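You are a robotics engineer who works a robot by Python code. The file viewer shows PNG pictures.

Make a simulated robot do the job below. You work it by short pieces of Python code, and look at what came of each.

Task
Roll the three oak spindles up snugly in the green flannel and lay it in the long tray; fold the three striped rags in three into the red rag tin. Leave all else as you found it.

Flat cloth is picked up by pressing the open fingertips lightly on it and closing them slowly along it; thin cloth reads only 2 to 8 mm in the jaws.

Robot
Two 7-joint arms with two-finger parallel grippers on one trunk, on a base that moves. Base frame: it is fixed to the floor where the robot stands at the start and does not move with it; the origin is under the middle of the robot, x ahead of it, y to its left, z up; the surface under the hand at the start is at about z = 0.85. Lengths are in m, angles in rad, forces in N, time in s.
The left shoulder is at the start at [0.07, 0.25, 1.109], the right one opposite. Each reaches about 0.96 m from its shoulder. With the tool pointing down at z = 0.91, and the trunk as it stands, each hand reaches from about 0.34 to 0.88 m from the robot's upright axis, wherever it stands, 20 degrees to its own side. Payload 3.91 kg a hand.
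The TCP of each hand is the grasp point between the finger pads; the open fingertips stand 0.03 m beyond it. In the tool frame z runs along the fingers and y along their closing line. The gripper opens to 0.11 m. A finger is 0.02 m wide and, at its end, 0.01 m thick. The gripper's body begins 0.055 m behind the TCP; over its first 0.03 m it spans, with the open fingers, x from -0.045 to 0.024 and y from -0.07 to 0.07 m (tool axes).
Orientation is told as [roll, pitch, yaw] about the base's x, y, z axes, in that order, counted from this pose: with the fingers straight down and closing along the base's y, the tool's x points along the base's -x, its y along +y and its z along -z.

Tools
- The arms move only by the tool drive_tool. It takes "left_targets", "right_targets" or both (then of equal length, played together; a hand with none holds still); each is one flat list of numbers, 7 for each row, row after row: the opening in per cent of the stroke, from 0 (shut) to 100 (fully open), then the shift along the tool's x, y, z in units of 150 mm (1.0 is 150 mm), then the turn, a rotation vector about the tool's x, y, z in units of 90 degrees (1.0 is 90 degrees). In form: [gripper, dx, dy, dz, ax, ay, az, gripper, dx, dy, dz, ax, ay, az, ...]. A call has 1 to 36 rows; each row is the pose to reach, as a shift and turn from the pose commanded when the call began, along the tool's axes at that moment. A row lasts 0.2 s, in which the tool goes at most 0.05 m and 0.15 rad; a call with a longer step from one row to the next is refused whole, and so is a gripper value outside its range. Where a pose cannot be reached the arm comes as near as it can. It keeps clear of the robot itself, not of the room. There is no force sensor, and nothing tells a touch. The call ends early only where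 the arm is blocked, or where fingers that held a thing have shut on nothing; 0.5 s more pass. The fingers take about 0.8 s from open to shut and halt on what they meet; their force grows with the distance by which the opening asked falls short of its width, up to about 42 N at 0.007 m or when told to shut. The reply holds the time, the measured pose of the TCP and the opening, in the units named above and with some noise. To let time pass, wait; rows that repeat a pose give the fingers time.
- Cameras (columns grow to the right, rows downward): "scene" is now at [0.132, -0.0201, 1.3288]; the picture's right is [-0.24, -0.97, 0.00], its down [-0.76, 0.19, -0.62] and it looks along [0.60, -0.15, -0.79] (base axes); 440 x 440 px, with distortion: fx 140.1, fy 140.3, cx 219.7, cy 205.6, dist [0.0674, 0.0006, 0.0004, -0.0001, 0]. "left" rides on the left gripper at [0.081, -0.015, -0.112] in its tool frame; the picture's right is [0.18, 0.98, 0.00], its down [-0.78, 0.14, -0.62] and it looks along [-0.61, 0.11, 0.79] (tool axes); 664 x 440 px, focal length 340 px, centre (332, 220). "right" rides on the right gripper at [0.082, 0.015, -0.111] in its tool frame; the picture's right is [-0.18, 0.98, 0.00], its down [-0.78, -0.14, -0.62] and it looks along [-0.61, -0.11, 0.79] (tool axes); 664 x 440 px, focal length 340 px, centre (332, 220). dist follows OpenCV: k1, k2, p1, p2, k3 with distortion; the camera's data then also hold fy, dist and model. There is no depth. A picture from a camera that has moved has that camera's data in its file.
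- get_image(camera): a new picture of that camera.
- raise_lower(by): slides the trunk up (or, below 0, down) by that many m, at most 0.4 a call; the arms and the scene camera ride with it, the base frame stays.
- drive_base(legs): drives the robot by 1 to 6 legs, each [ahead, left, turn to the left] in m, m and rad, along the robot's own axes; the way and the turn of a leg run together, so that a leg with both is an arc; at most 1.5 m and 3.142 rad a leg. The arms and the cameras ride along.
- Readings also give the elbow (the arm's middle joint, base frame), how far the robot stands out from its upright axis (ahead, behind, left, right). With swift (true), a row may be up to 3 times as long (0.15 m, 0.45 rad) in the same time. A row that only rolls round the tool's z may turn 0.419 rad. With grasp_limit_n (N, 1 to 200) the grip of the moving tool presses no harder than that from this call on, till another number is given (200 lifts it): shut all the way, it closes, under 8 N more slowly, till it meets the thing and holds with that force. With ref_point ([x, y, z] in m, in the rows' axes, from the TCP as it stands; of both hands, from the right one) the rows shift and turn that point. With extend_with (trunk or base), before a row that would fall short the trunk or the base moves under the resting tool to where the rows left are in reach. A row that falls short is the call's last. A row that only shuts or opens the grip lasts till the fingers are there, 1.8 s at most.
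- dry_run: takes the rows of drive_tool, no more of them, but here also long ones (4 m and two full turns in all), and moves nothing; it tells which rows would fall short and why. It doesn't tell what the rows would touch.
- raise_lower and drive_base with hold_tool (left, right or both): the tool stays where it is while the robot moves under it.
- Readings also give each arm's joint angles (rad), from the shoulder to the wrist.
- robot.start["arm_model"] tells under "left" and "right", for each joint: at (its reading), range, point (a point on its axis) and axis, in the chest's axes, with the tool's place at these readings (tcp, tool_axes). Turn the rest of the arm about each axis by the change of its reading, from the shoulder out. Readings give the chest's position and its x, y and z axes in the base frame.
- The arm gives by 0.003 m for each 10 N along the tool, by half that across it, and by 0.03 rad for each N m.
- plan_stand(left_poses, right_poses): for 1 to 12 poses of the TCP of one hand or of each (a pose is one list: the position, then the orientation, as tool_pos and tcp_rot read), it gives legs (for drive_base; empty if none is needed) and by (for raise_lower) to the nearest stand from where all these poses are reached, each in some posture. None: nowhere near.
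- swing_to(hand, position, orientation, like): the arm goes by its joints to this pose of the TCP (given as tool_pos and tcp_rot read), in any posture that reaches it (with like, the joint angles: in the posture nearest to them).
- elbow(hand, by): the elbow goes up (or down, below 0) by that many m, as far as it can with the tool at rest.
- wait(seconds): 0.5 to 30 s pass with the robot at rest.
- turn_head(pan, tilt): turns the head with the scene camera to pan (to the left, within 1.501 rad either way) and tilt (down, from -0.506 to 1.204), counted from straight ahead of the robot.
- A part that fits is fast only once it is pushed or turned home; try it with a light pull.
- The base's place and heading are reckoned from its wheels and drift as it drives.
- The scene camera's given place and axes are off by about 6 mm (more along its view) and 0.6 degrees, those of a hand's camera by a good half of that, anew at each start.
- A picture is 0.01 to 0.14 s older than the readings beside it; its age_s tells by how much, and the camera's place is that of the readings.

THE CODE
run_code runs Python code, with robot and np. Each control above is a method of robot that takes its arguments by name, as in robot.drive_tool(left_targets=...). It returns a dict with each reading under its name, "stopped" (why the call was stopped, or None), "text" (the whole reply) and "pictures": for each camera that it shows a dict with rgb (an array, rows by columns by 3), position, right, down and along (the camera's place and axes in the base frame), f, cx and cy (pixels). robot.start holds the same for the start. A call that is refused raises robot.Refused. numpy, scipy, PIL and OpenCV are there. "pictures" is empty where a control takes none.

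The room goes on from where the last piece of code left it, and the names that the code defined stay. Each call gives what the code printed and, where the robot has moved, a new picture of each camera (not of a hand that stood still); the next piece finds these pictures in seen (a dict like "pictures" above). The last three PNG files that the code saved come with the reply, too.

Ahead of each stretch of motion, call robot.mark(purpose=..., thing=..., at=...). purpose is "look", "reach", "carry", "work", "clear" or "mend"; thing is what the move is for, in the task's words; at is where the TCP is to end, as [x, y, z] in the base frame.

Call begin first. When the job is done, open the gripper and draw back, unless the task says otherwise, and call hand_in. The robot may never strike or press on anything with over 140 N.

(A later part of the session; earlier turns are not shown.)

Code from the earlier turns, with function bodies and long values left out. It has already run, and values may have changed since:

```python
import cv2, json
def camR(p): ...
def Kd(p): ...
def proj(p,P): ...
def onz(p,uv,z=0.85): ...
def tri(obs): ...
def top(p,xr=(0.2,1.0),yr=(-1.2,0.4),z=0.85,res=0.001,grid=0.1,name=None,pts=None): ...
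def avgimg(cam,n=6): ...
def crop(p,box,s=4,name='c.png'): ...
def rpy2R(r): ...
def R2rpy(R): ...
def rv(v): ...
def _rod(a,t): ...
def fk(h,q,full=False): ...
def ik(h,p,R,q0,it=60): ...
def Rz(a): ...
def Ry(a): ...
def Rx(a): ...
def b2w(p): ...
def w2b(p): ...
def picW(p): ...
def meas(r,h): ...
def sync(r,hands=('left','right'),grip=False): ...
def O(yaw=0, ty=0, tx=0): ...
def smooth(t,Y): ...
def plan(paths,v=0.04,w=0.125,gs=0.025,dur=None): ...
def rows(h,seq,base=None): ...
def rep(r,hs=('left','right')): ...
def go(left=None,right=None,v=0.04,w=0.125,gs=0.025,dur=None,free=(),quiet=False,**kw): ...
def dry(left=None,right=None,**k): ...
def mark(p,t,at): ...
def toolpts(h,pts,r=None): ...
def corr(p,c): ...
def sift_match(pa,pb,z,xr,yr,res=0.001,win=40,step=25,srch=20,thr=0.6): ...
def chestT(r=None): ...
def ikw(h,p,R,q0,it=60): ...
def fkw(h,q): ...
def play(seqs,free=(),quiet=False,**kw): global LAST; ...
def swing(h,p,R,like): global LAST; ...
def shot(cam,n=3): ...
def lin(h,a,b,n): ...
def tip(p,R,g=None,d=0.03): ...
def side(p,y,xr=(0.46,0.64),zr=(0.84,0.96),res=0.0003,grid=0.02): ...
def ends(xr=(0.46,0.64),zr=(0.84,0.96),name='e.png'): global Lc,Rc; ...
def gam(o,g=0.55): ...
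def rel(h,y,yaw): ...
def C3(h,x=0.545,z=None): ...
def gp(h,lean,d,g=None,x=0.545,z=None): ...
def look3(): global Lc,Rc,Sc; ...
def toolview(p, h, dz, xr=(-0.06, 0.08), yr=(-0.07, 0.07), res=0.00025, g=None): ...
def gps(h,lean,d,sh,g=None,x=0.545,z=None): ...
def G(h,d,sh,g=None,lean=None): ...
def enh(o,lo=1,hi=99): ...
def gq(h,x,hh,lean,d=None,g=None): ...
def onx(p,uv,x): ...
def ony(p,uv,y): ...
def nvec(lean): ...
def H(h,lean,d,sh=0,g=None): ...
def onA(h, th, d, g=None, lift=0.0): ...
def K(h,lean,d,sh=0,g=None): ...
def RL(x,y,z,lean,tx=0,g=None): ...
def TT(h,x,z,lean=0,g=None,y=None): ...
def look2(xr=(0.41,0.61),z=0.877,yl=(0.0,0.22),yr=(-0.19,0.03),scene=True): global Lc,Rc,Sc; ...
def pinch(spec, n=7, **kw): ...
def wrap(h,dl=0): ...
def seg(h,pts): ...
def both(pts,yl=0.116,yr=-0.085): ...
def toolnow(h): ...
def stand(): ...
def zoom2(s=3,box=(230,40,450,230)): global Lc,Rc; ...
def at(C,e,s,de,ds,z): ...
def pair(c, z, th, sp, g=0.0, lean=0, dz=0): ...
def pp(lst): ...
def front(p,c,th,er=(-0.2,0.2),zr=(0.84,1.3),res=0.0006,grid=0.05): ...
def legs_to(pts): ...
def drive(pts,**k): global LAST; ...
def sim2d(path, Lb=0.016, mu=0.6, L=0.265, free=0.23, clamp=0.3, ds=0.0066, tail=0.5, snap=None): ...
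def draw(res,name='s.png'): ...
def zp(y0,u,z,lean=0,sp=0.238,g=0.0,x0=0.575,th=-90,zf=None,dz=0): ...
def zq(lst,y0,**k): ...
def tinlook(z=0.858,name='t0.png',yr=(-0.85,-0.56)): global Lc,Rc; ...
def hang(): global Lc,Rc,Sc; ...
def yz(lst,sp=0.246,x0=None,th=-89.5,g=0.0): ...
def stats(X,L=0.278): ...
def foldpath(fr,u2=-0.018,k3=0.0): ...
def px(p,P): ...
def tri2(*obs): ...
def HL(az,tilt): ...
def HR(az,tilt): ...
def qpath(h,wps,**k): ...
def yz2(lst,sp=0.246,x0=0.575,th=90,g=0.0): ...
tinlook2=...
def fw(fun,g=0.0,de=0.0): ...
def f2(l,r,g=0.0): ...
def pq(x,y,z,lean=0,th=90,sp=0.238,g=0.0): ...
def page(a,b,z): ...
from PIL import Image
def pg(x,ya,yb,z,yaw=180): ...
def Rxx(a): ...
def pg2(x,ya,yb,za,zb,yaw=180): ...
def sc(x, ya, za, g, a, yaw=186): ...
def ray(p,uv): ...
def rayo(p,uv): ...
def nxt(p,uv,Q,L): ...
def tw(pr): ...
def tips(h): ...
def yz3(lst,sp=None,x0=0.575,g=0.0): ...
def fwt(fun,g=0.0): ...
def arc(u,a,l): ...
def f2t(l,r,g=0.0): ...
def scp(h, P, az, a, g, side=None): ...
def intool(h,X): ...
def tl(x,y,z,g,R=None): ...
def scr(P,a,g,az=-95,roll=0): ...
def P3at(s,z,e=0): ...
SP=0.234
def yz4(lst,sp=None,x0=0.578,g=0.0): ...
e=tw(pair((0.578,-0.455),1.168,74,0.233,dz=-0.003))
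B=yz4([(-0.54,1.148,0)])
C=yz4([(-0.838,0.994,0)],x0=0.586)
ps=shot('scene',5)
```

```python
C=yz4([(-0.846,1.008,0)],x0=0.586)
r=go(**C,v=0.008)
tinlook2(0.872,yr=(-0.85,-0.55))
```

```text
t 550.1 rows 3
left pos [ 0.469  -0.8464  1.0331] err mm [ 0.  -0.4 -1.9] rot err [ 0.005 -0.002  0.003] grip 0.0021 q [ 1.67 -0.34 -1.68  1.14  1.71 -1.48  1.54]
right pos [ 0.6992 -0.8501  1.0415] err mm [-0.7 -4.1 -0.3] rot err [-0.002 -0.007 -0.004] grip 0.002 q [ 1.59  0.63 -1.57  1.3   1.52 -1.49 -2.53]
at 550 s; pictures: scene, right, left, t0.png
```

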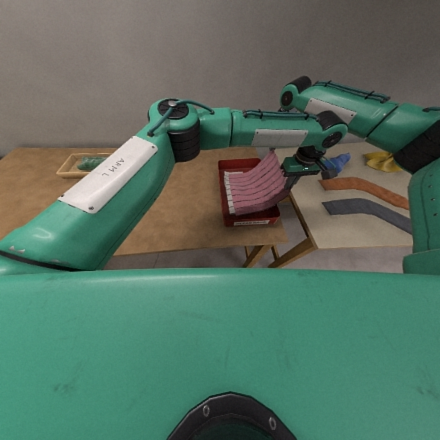

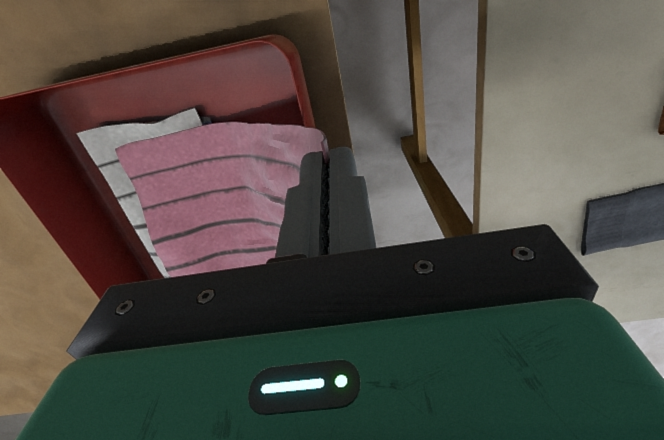

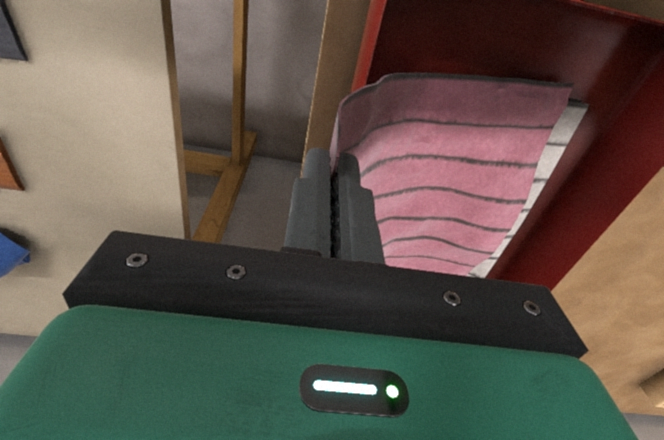

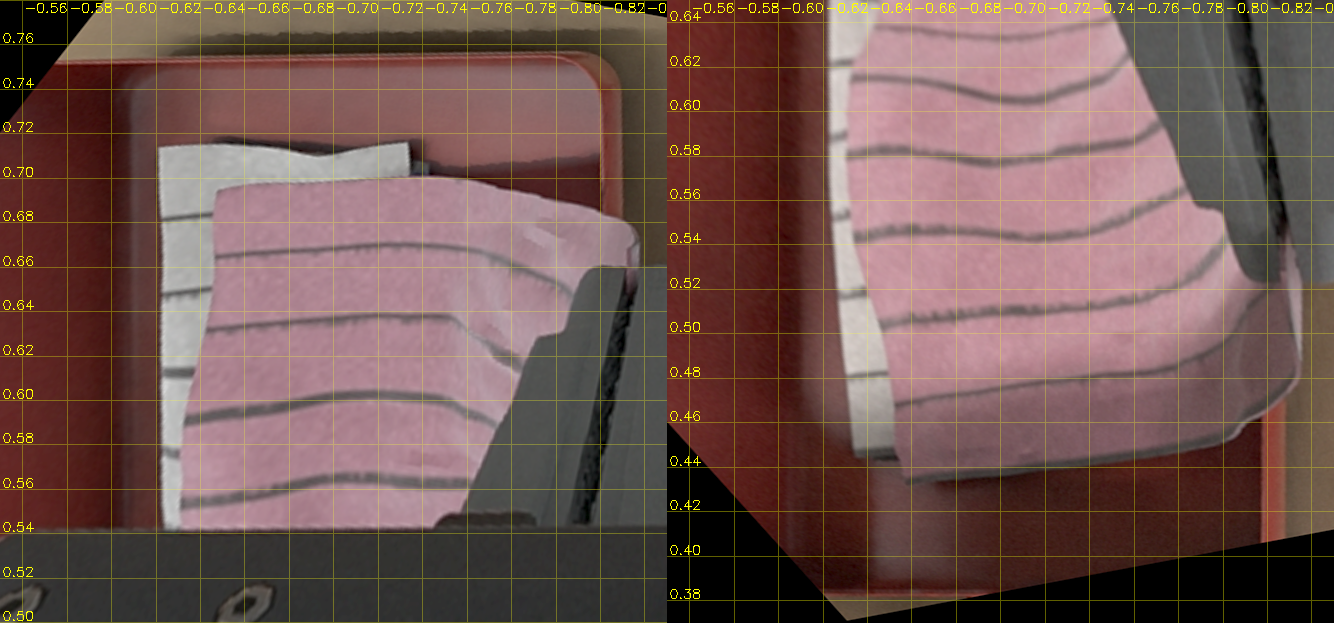

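```python
RAG=dict(o=(0.583,-0.648),th=-90,fl=0.251,fr=0.259,sp=0.234,zf=0.872,e=0,flip=True)
mark('work','pink striped rag',[0.583,-0.65,1.04])
P=[fwt(lambda f:(0.145,f-0.104,4)),fwt(lambda f:(0.100,f-0.090,0)),arc(0.062,0.090,-5),arc(0.025,0.092,-11)]
r=go(**pp(P),v=0.014)
tinlook2(0.880,yr=(-0.85,-0.55))
ps=shot('scene',5);crop(ps,(205,140,305,240),9,'s.png')
```

```text
t 553.5 rows 14
left pos [ 0.4653 -0.6666  1.046 ] err mm [-0.7  0.7 -0.6] rot err [ 0.005 -0.004  0.003] grip 0.002 q [ 1.67  0.22 -1.64  1.81  1.63 -1.32  1.66]
right pos [ 0.6961 -0.6702  1.0547] err mm [-0.8 -2.9  0.4] rot err [ 0.003 -0.005 -0.006] grip 0.002 q [ 1.65  0.26 -1.64  1.22  1.45 -1.62 -2.26]
at 554 s; pictures: scene, right, left, t0.png, s.png
```

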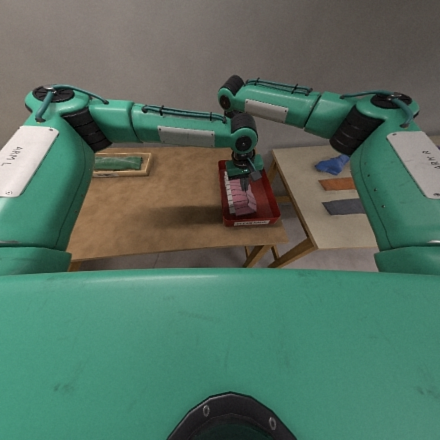

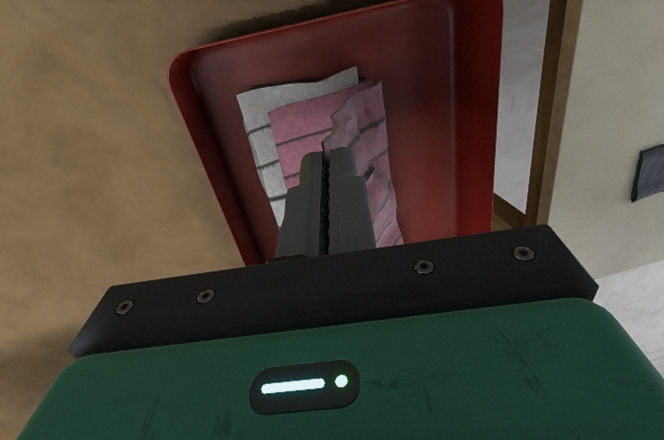

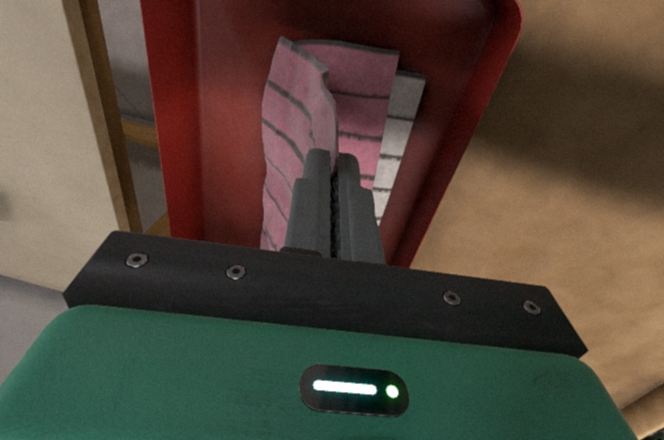

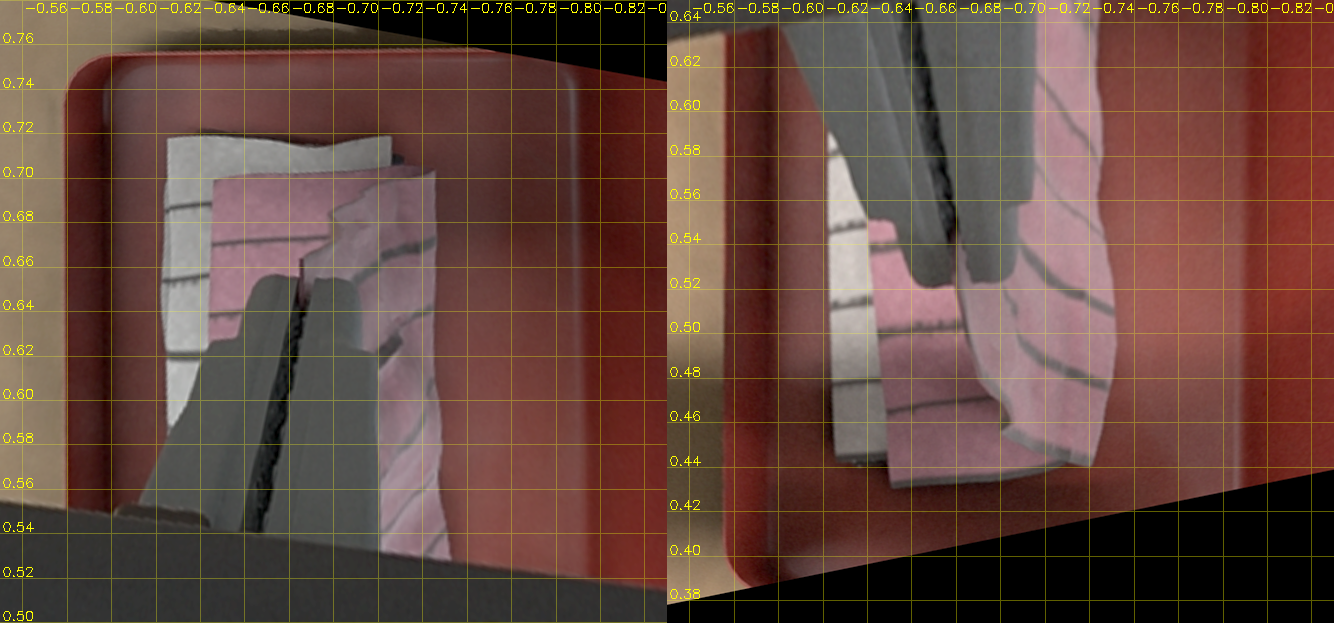

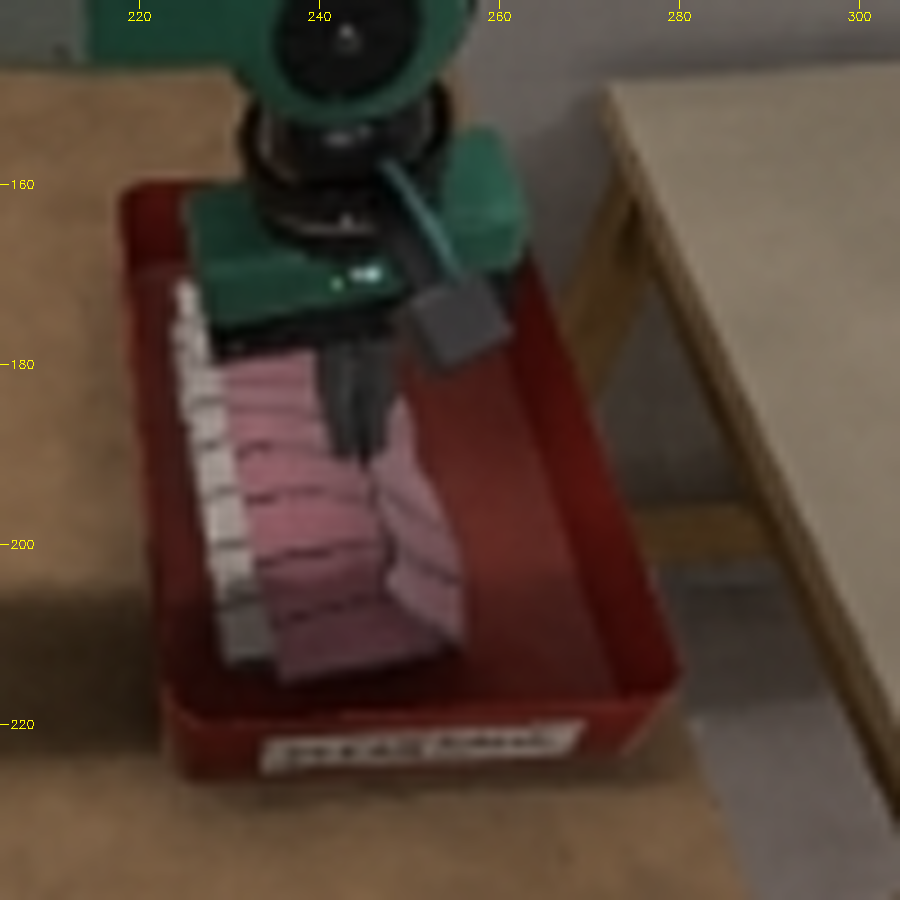

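```python
RAG['fr']=0.262
P=[arc(-0.003,0.091,-15),fwt(lambda f:(-0.010,f-0.138,-14)),fwt(lambda f:(-0.004,f-0.168,-8))]
r=go(**pp(P),v=0.012)
tinlook2(0.884,yr=(-0.85,-0.55))
ps=shot('scene',5);crop(ps,(205,140,305,240),9,'s.png')
```

```text
t 556.2 rows 8
left pos [ 0.4655 -0.6382  0.9851] err mm [-0.5  1.7 -0.6] rot err [-0.    -0.002  0.005] grip 0.002 q [ 1.61  0.26 -1.73  1.84  1.55 -1.28  1.66]
right pos [ 0.6975 -0.6419  0.9957] err mm [ 0.6 -2.1  0.2] rot err [ 0.    -0.002 -0.005] grip 0.002 q [ 1.57  0.21 -1.67  1.19  1.44 -1.52 -2.23]
at 556 s; pictures: scene, right, left, t0.png, s.png
```

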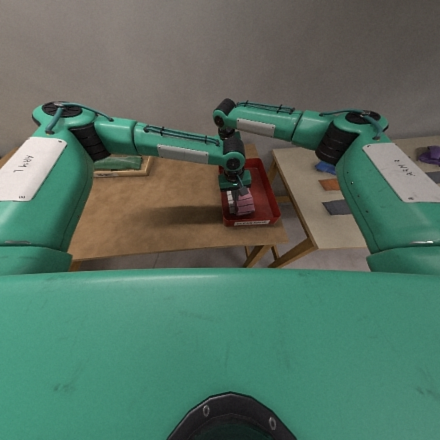

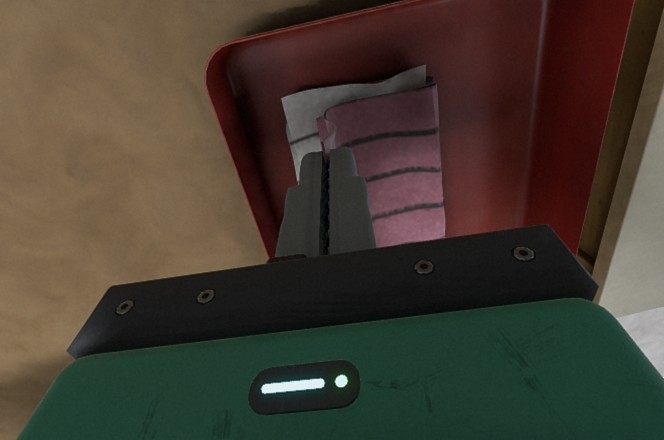

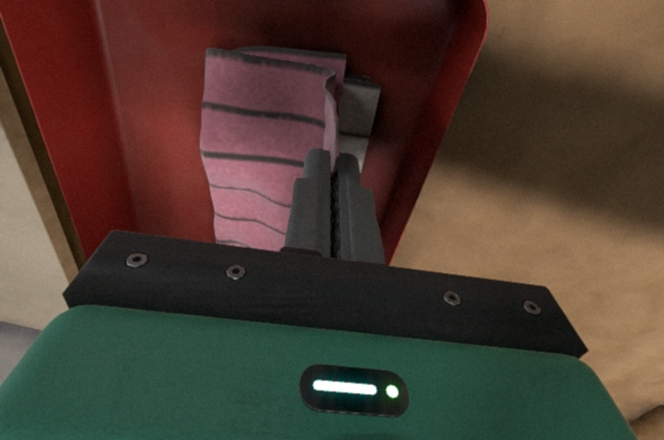

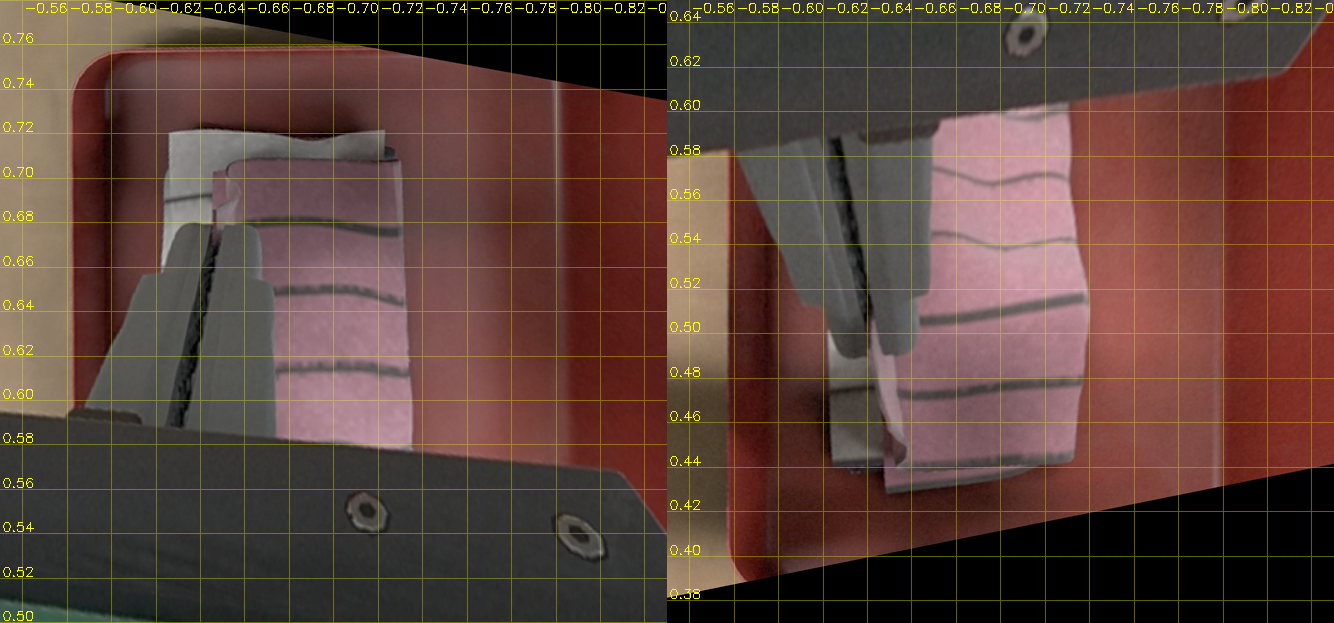

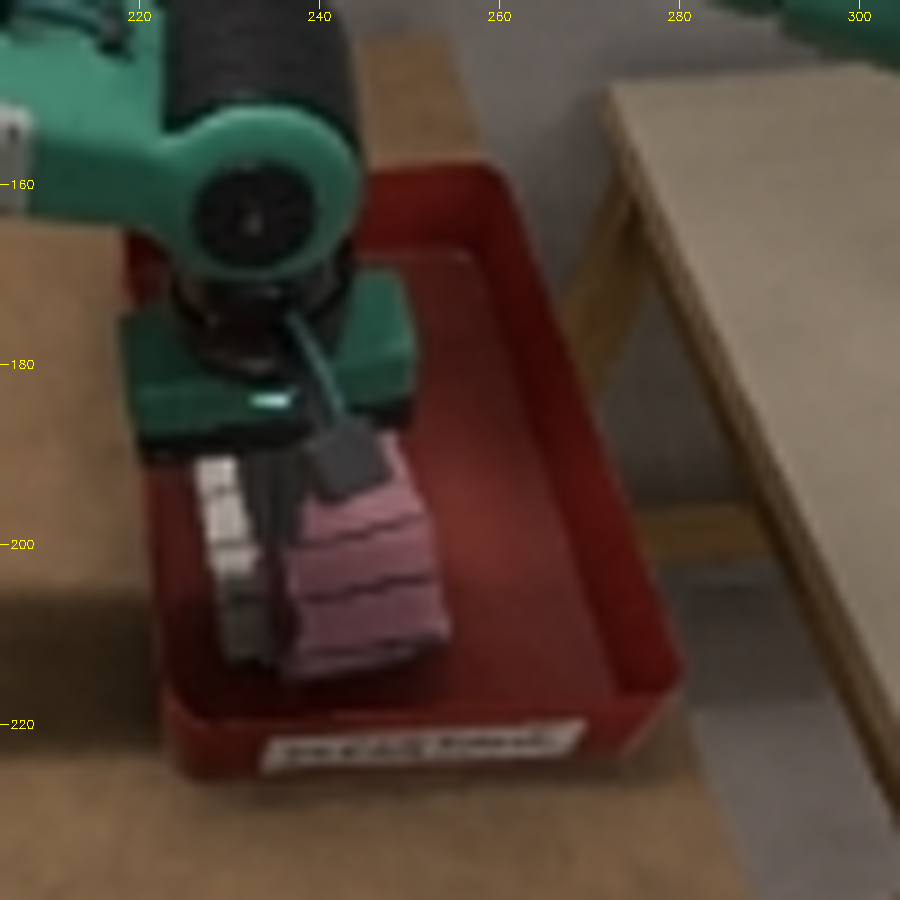

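```python
P=[fwt(lambda f:(-0.002,f-0.176,-3)),fwt(lambda f:(0.022,f-0.182,5)),fwt(lambda f:(0.048,f-0.202,15))]
r=go(**pp(P),v=0.011)
tinlook2(0.886,yr=(-0.85,-0.55))
ps=shot('scene',5);crop(ps,(205,140,305,240),9,'s.png')
```

```text
t 558.1 rows 7
left pos [ 0.4656 -0.7029  0.9504] err mm [-0.4  0.9 -0.6] rot err [ 0.    -0.    -0.002] grip 0.002 q [ 1.61 -0.11 -1.83  1.47  1.65 -1.57  1.63]
right pos [ 0.6972 -0.7073  0.961 ] err mm [ 0.3 -3.5  0.2] rot err [-0.005 -0.005 -0.007] grip 0.002 q [ 1.42  0.48 -1.5   1.29  1.55 -1.27 -2.4 ]
at 558 s; pictures: scene, right, left, t0.png, s.png
```

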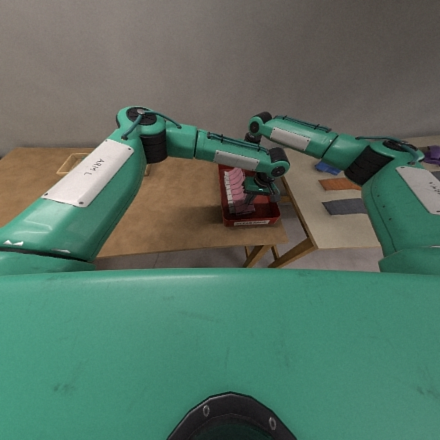

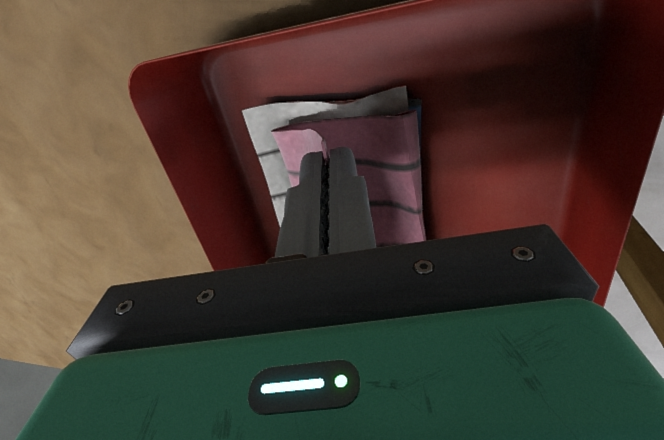

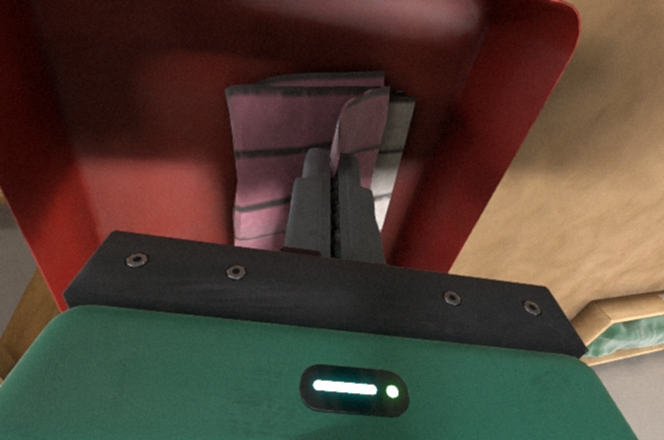

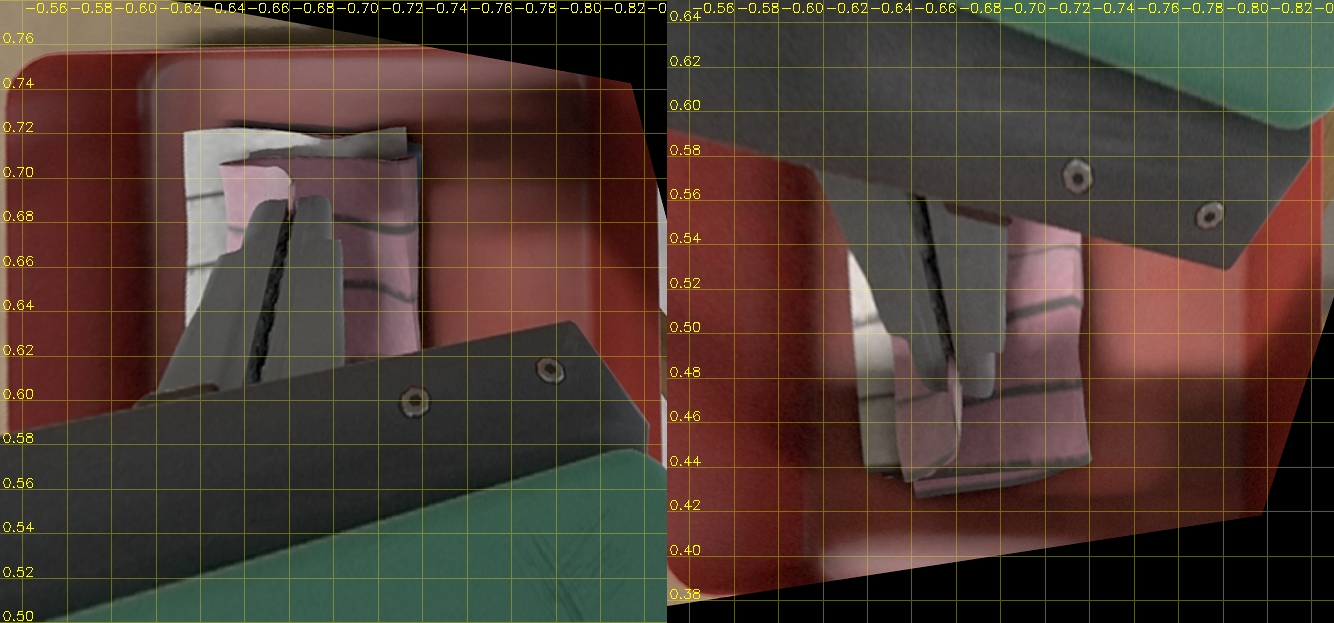

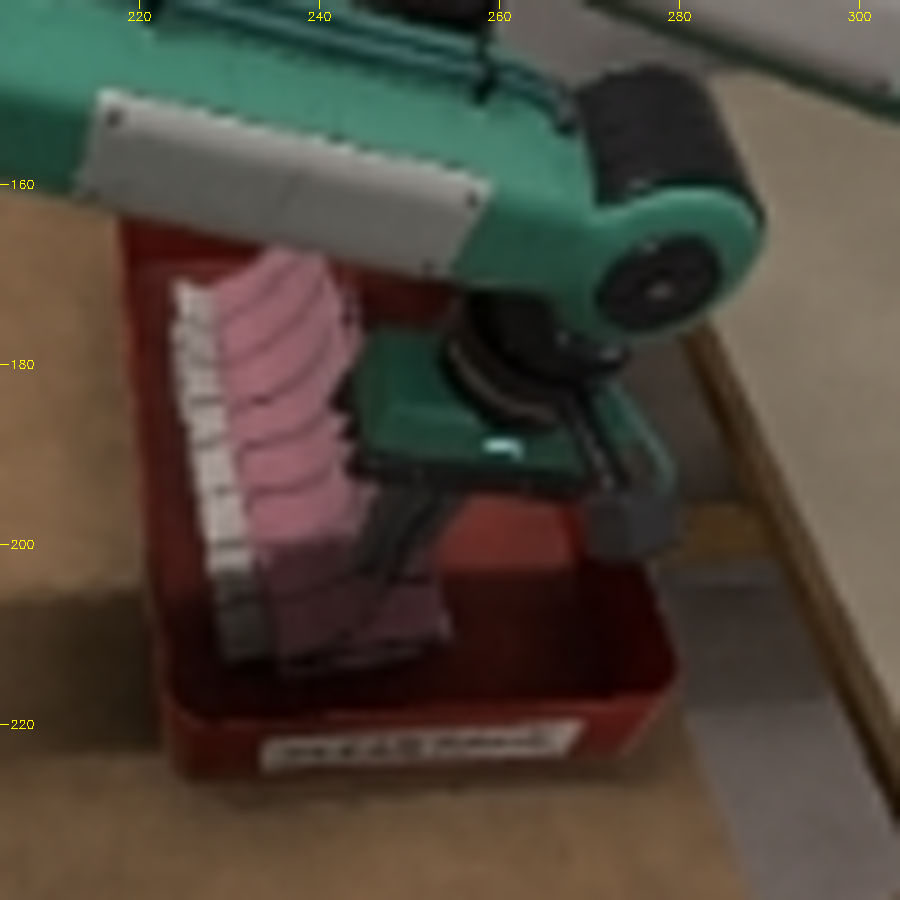

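```python
P=[f2t((0.064,0.032,20),(0.063,0.040,20)),f2t((0.072,0.016,23),(0.072,0.017,23))]
P2=[f2t((0.079,0.017,17),(0.079,0.018,17),0.016),f2t((0.100,0.016,4),(0.097,0.017,4),0.02),f2t((0.112,0.05,0),(0.109,0.05,0),0.024)]
r=dry(**pp(P+P2))
r=go(**pp(P),v=0.011)
mark('clear','pink striped rag',[0.583,-0.76,0.95])
r=go(**pp(P2),v=0.012,gs=0.012,free=('left','right'))
tinlook2(0.884,yr=(-0.85,-0.55))
ps=shot('scene',5);crop(ps,(205,140,305,240),9,'s.png')
```

```text
5 rows; every row is in reach
t 559.7 rows 5
left pos [ 0.4649 -0.7309  0.916 ] err mm [-1.1  0.8 -0.6] rot err [-0.001 -0.003 -0.004] grip 0.002 q [ 1.56 -0.27 -1.91  1.26  1.66 -1.64  1.58]
right pos [ 0.6968 -0.7355  0.9162] err mm [-0.1 -3.8 -0.3] rot err [-0.001 -0.007 -0.002] grip 0.002 q [ 1.31  0.55 -1.47  1.26  1.63 -1.15 -2.54]
t 562.2 rows 7
left pos [ 0.4648 -0.7578  0.9515] err mm [-1.2  2.2 -1.5] rot err [ 0.005  0.004 -0.   ] grip 0.0232 q [ 1.57 -0.12 -1.77  1.45  1.59 -1.38  1.63]
right pos [ 0.6976 -0.7585  0.9519] err mm [ 0.7 -1.5  0.1] rot err [-0.002 -0.005 -0.005] grip 0.0237 q [ 1.48  0.48 -1.62  1.29  1.44 -1.38 -2.38]
at 562 s; pictures: scene, right, left, t0.png, s.png
```

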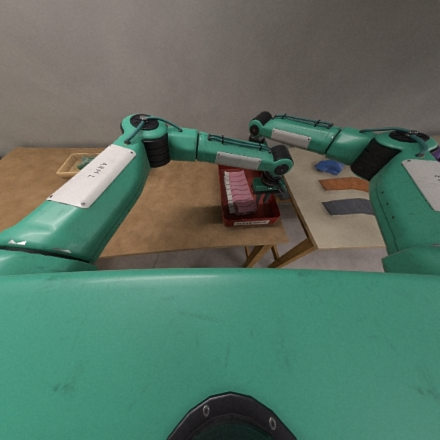

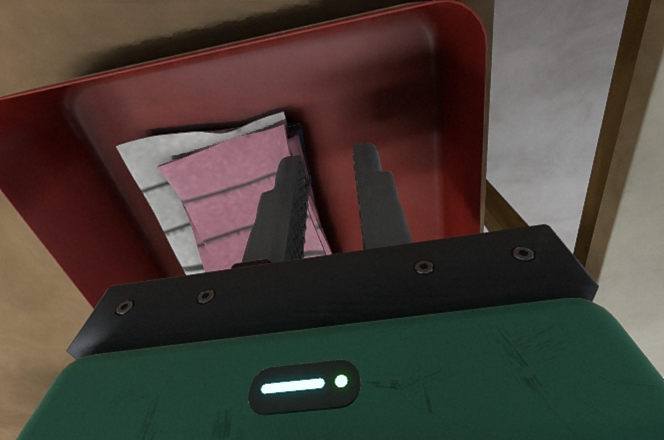

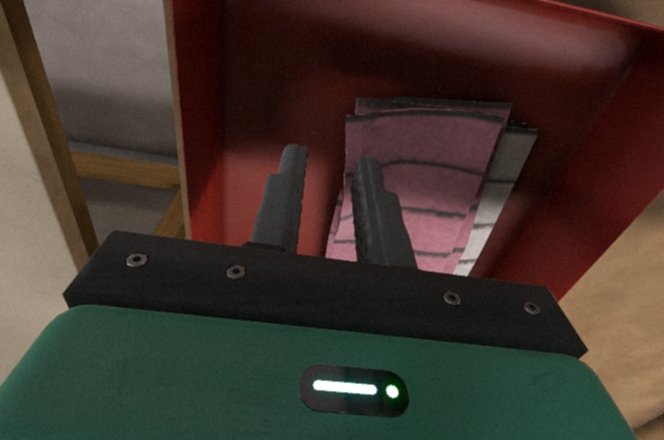

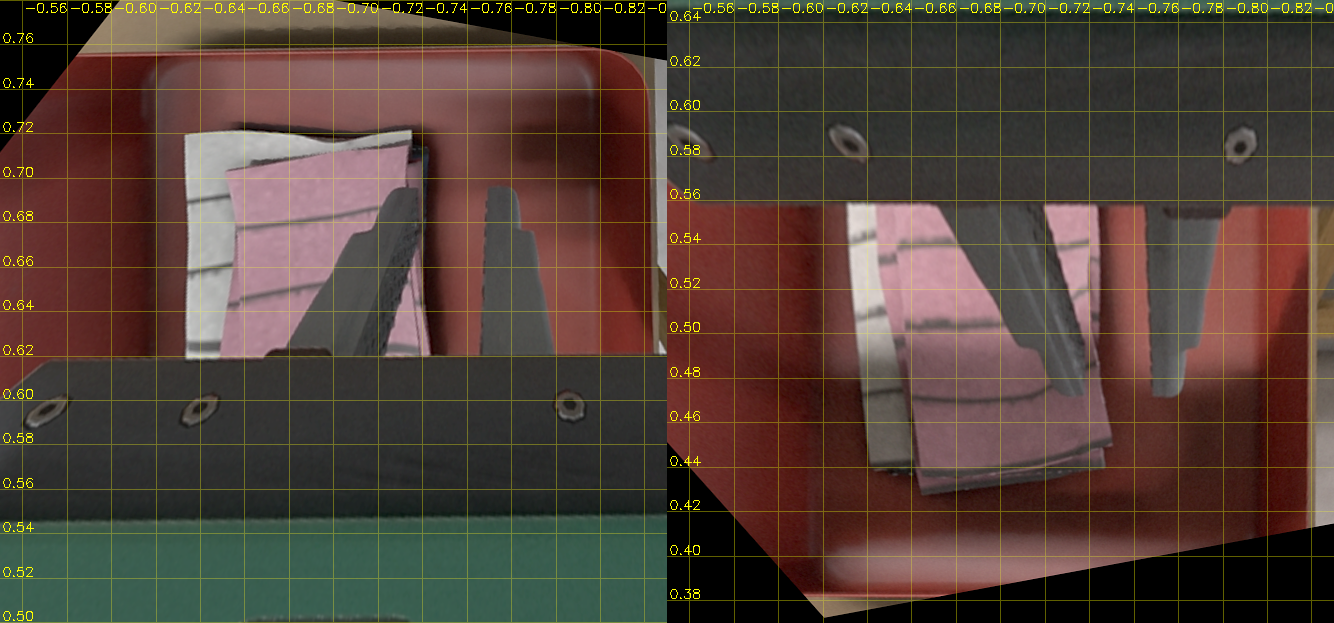

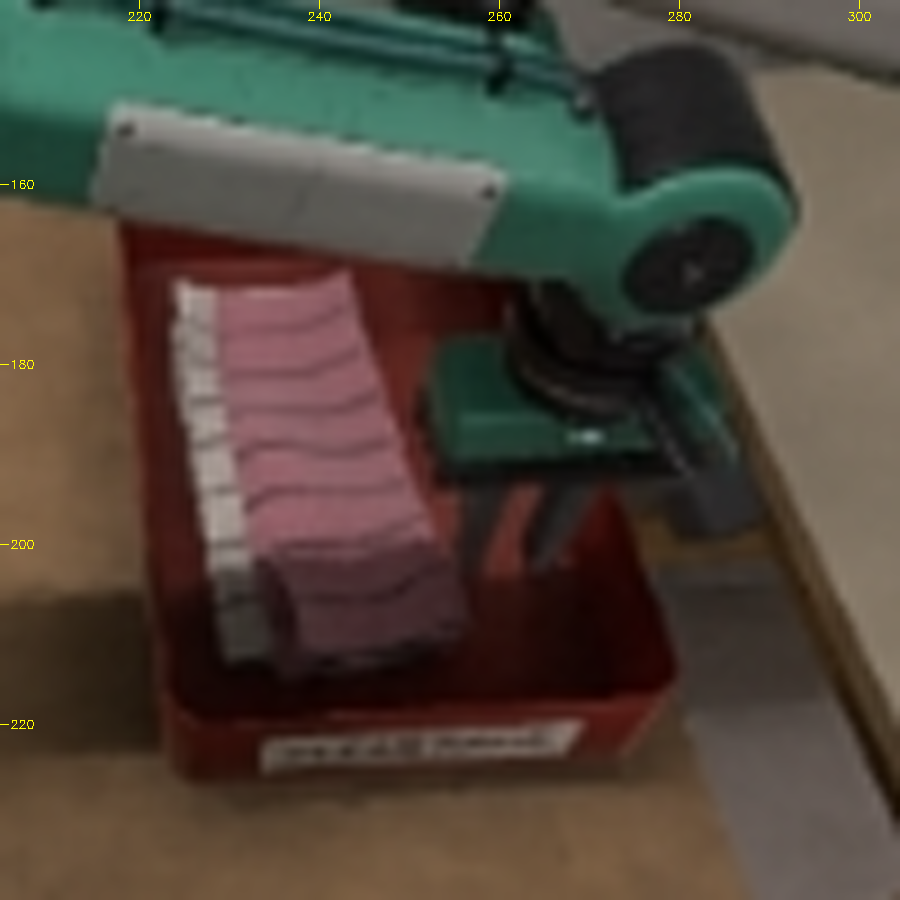

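```python
mark('clear','red rag tin',[0.50,-0.30,1.12])
Lw=[tip([0.467,-0.75,0.99],O(0),0.04),tip([0.48,-0.58,1.07],O(0),0.07),tip([0.50,-0.36,1.09],O(0),0.09)]
Rw=[tip([0.695,-0.757,0.99],O(180),0.04),tip([0.68,-0.77,1.07],O(180),0.07),tip([0.64,-0.80,1.11],O(180),0.09)]
r=dry(left=Lw,right=Rw)
r=go(left=Lw,right=Rw,v=0.04)
Lc=shot('left',4);Rc=shot('right',4);ps=shot('scene',8)
Image.fromarray(gam(np.hstack([crop(Rc,(40,0,360,260),3,None)]),0.75)).save('a.png')
Image.fromarray(gam(crop(Lc,(380,120,664,320),4,None),0.85)).save('b.png')
Image.fromarray(cv2.resize(ps['rgb'][100:290],None,fx=3.5,fy=3.5,interpolation=cv2.INTER_CUBIC)).save('s.png')
```

```text
12 rows; every row is in reach
t 566.0 rows 12
left pos [ 0.4996 -0.3594  1.1196] err mm [-0.4  0.6 -0.4] rot err [-0.002 -0.005 -0.004] grip 0.0883 q [ 1.81  0.9  -1.6   2.05  1.76 -1.64  1.22]
right pos [ 0.6397 -0.7996  1.1404] err mm [-0.3  0.4  0.4] rot err [ 0.     0.    -0.002] grip 0.0907 q [ 1.73  0.62 -1.52  1.44  1.68 -1.72 -2.38]
at 566 s; pictures: scene, right, left, a.png, b.png, s.png
```

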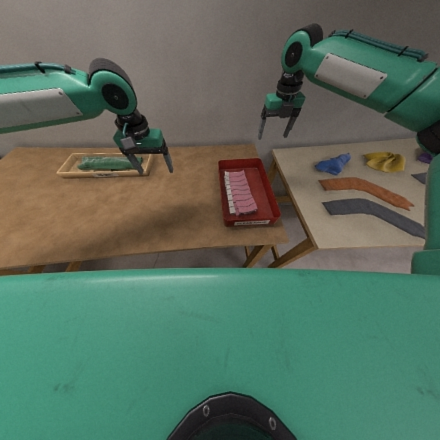

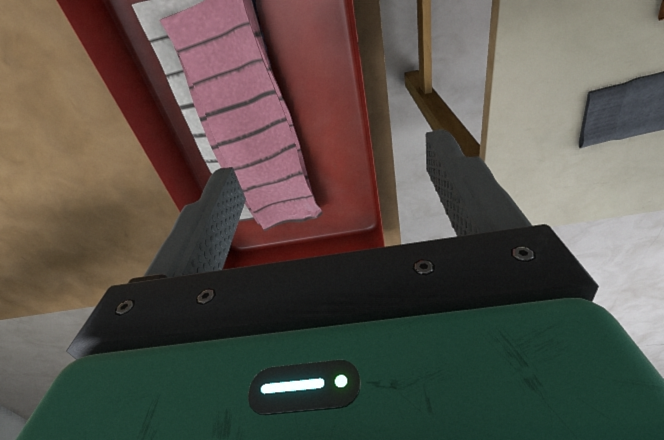

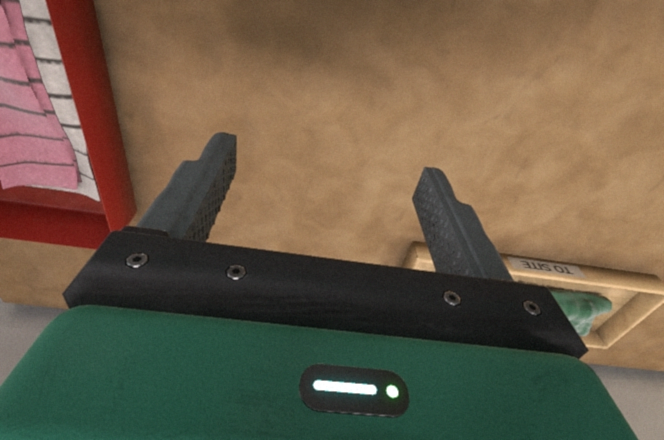

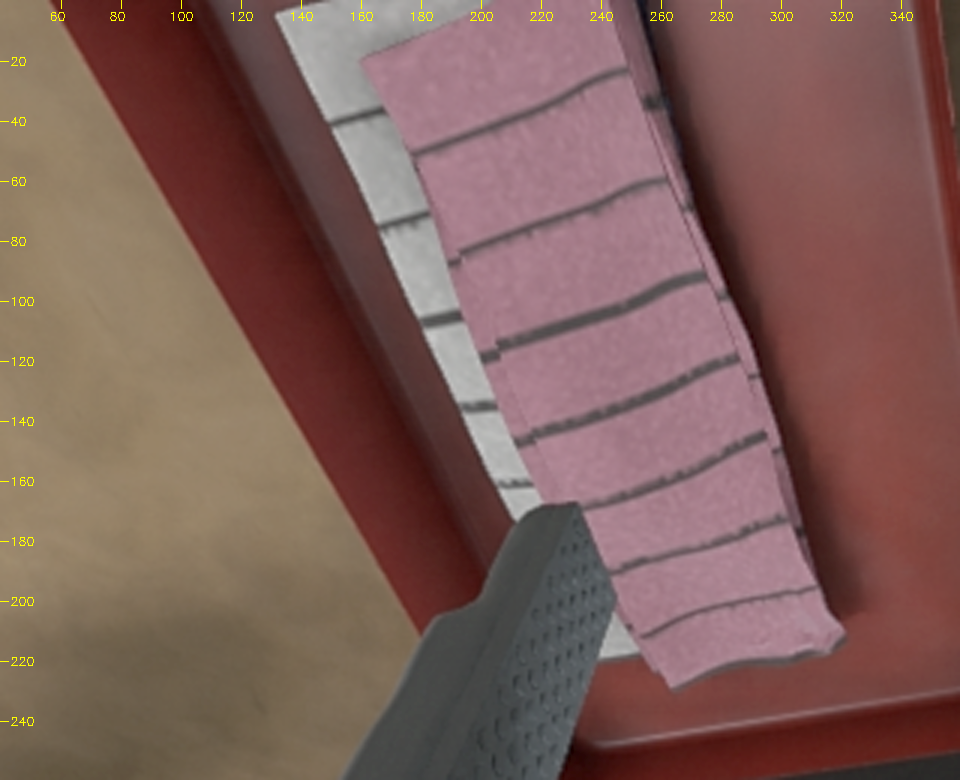

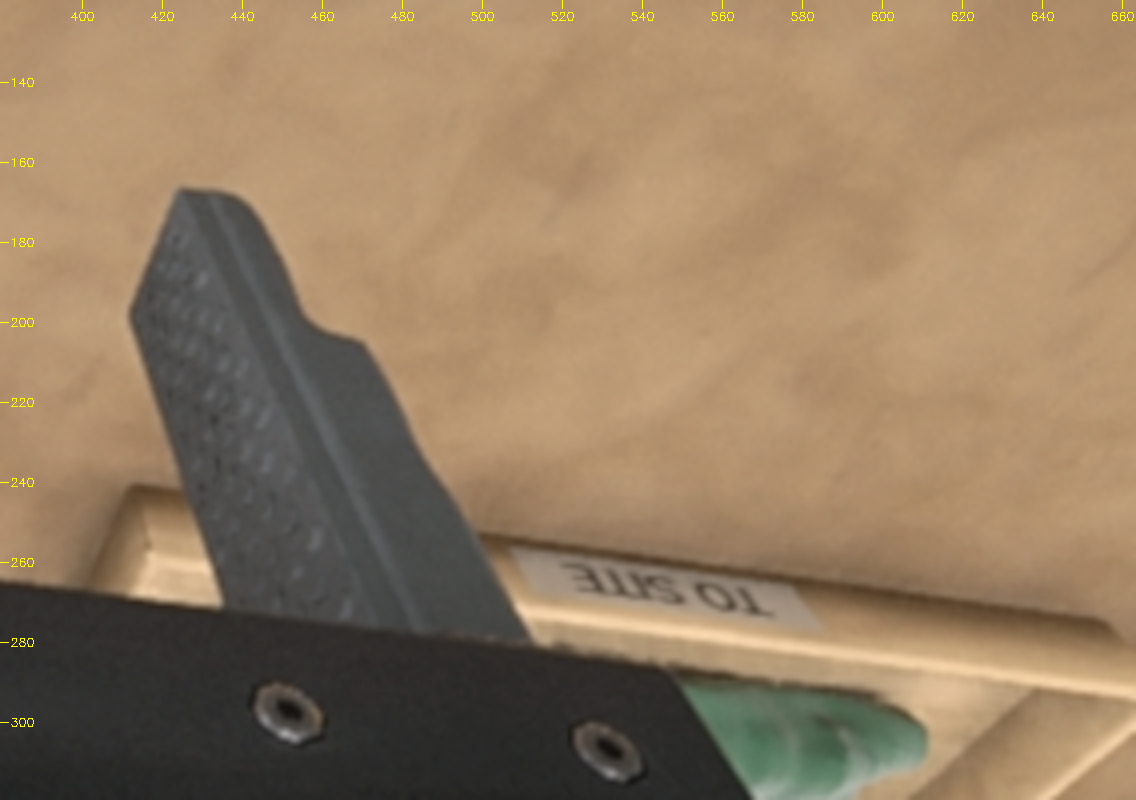

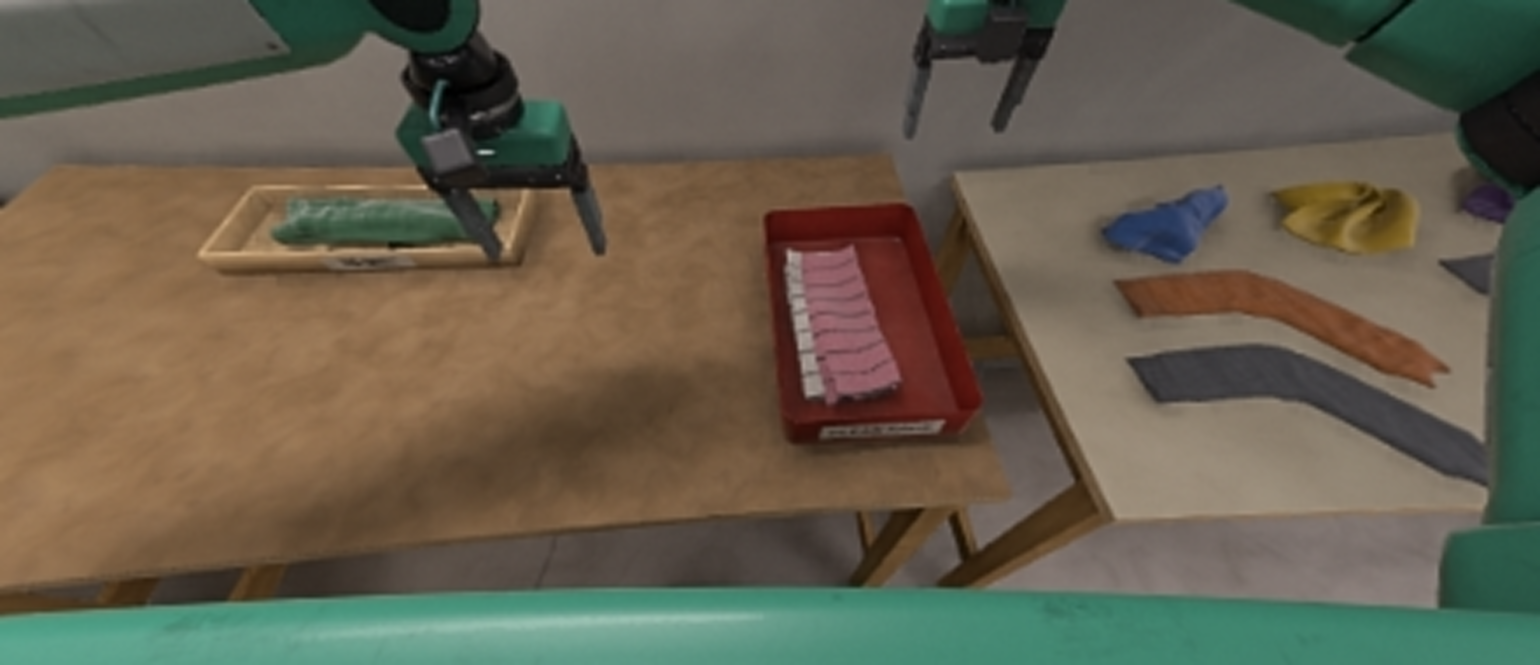

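Request:
hand_in()

```text
Handed in.
```

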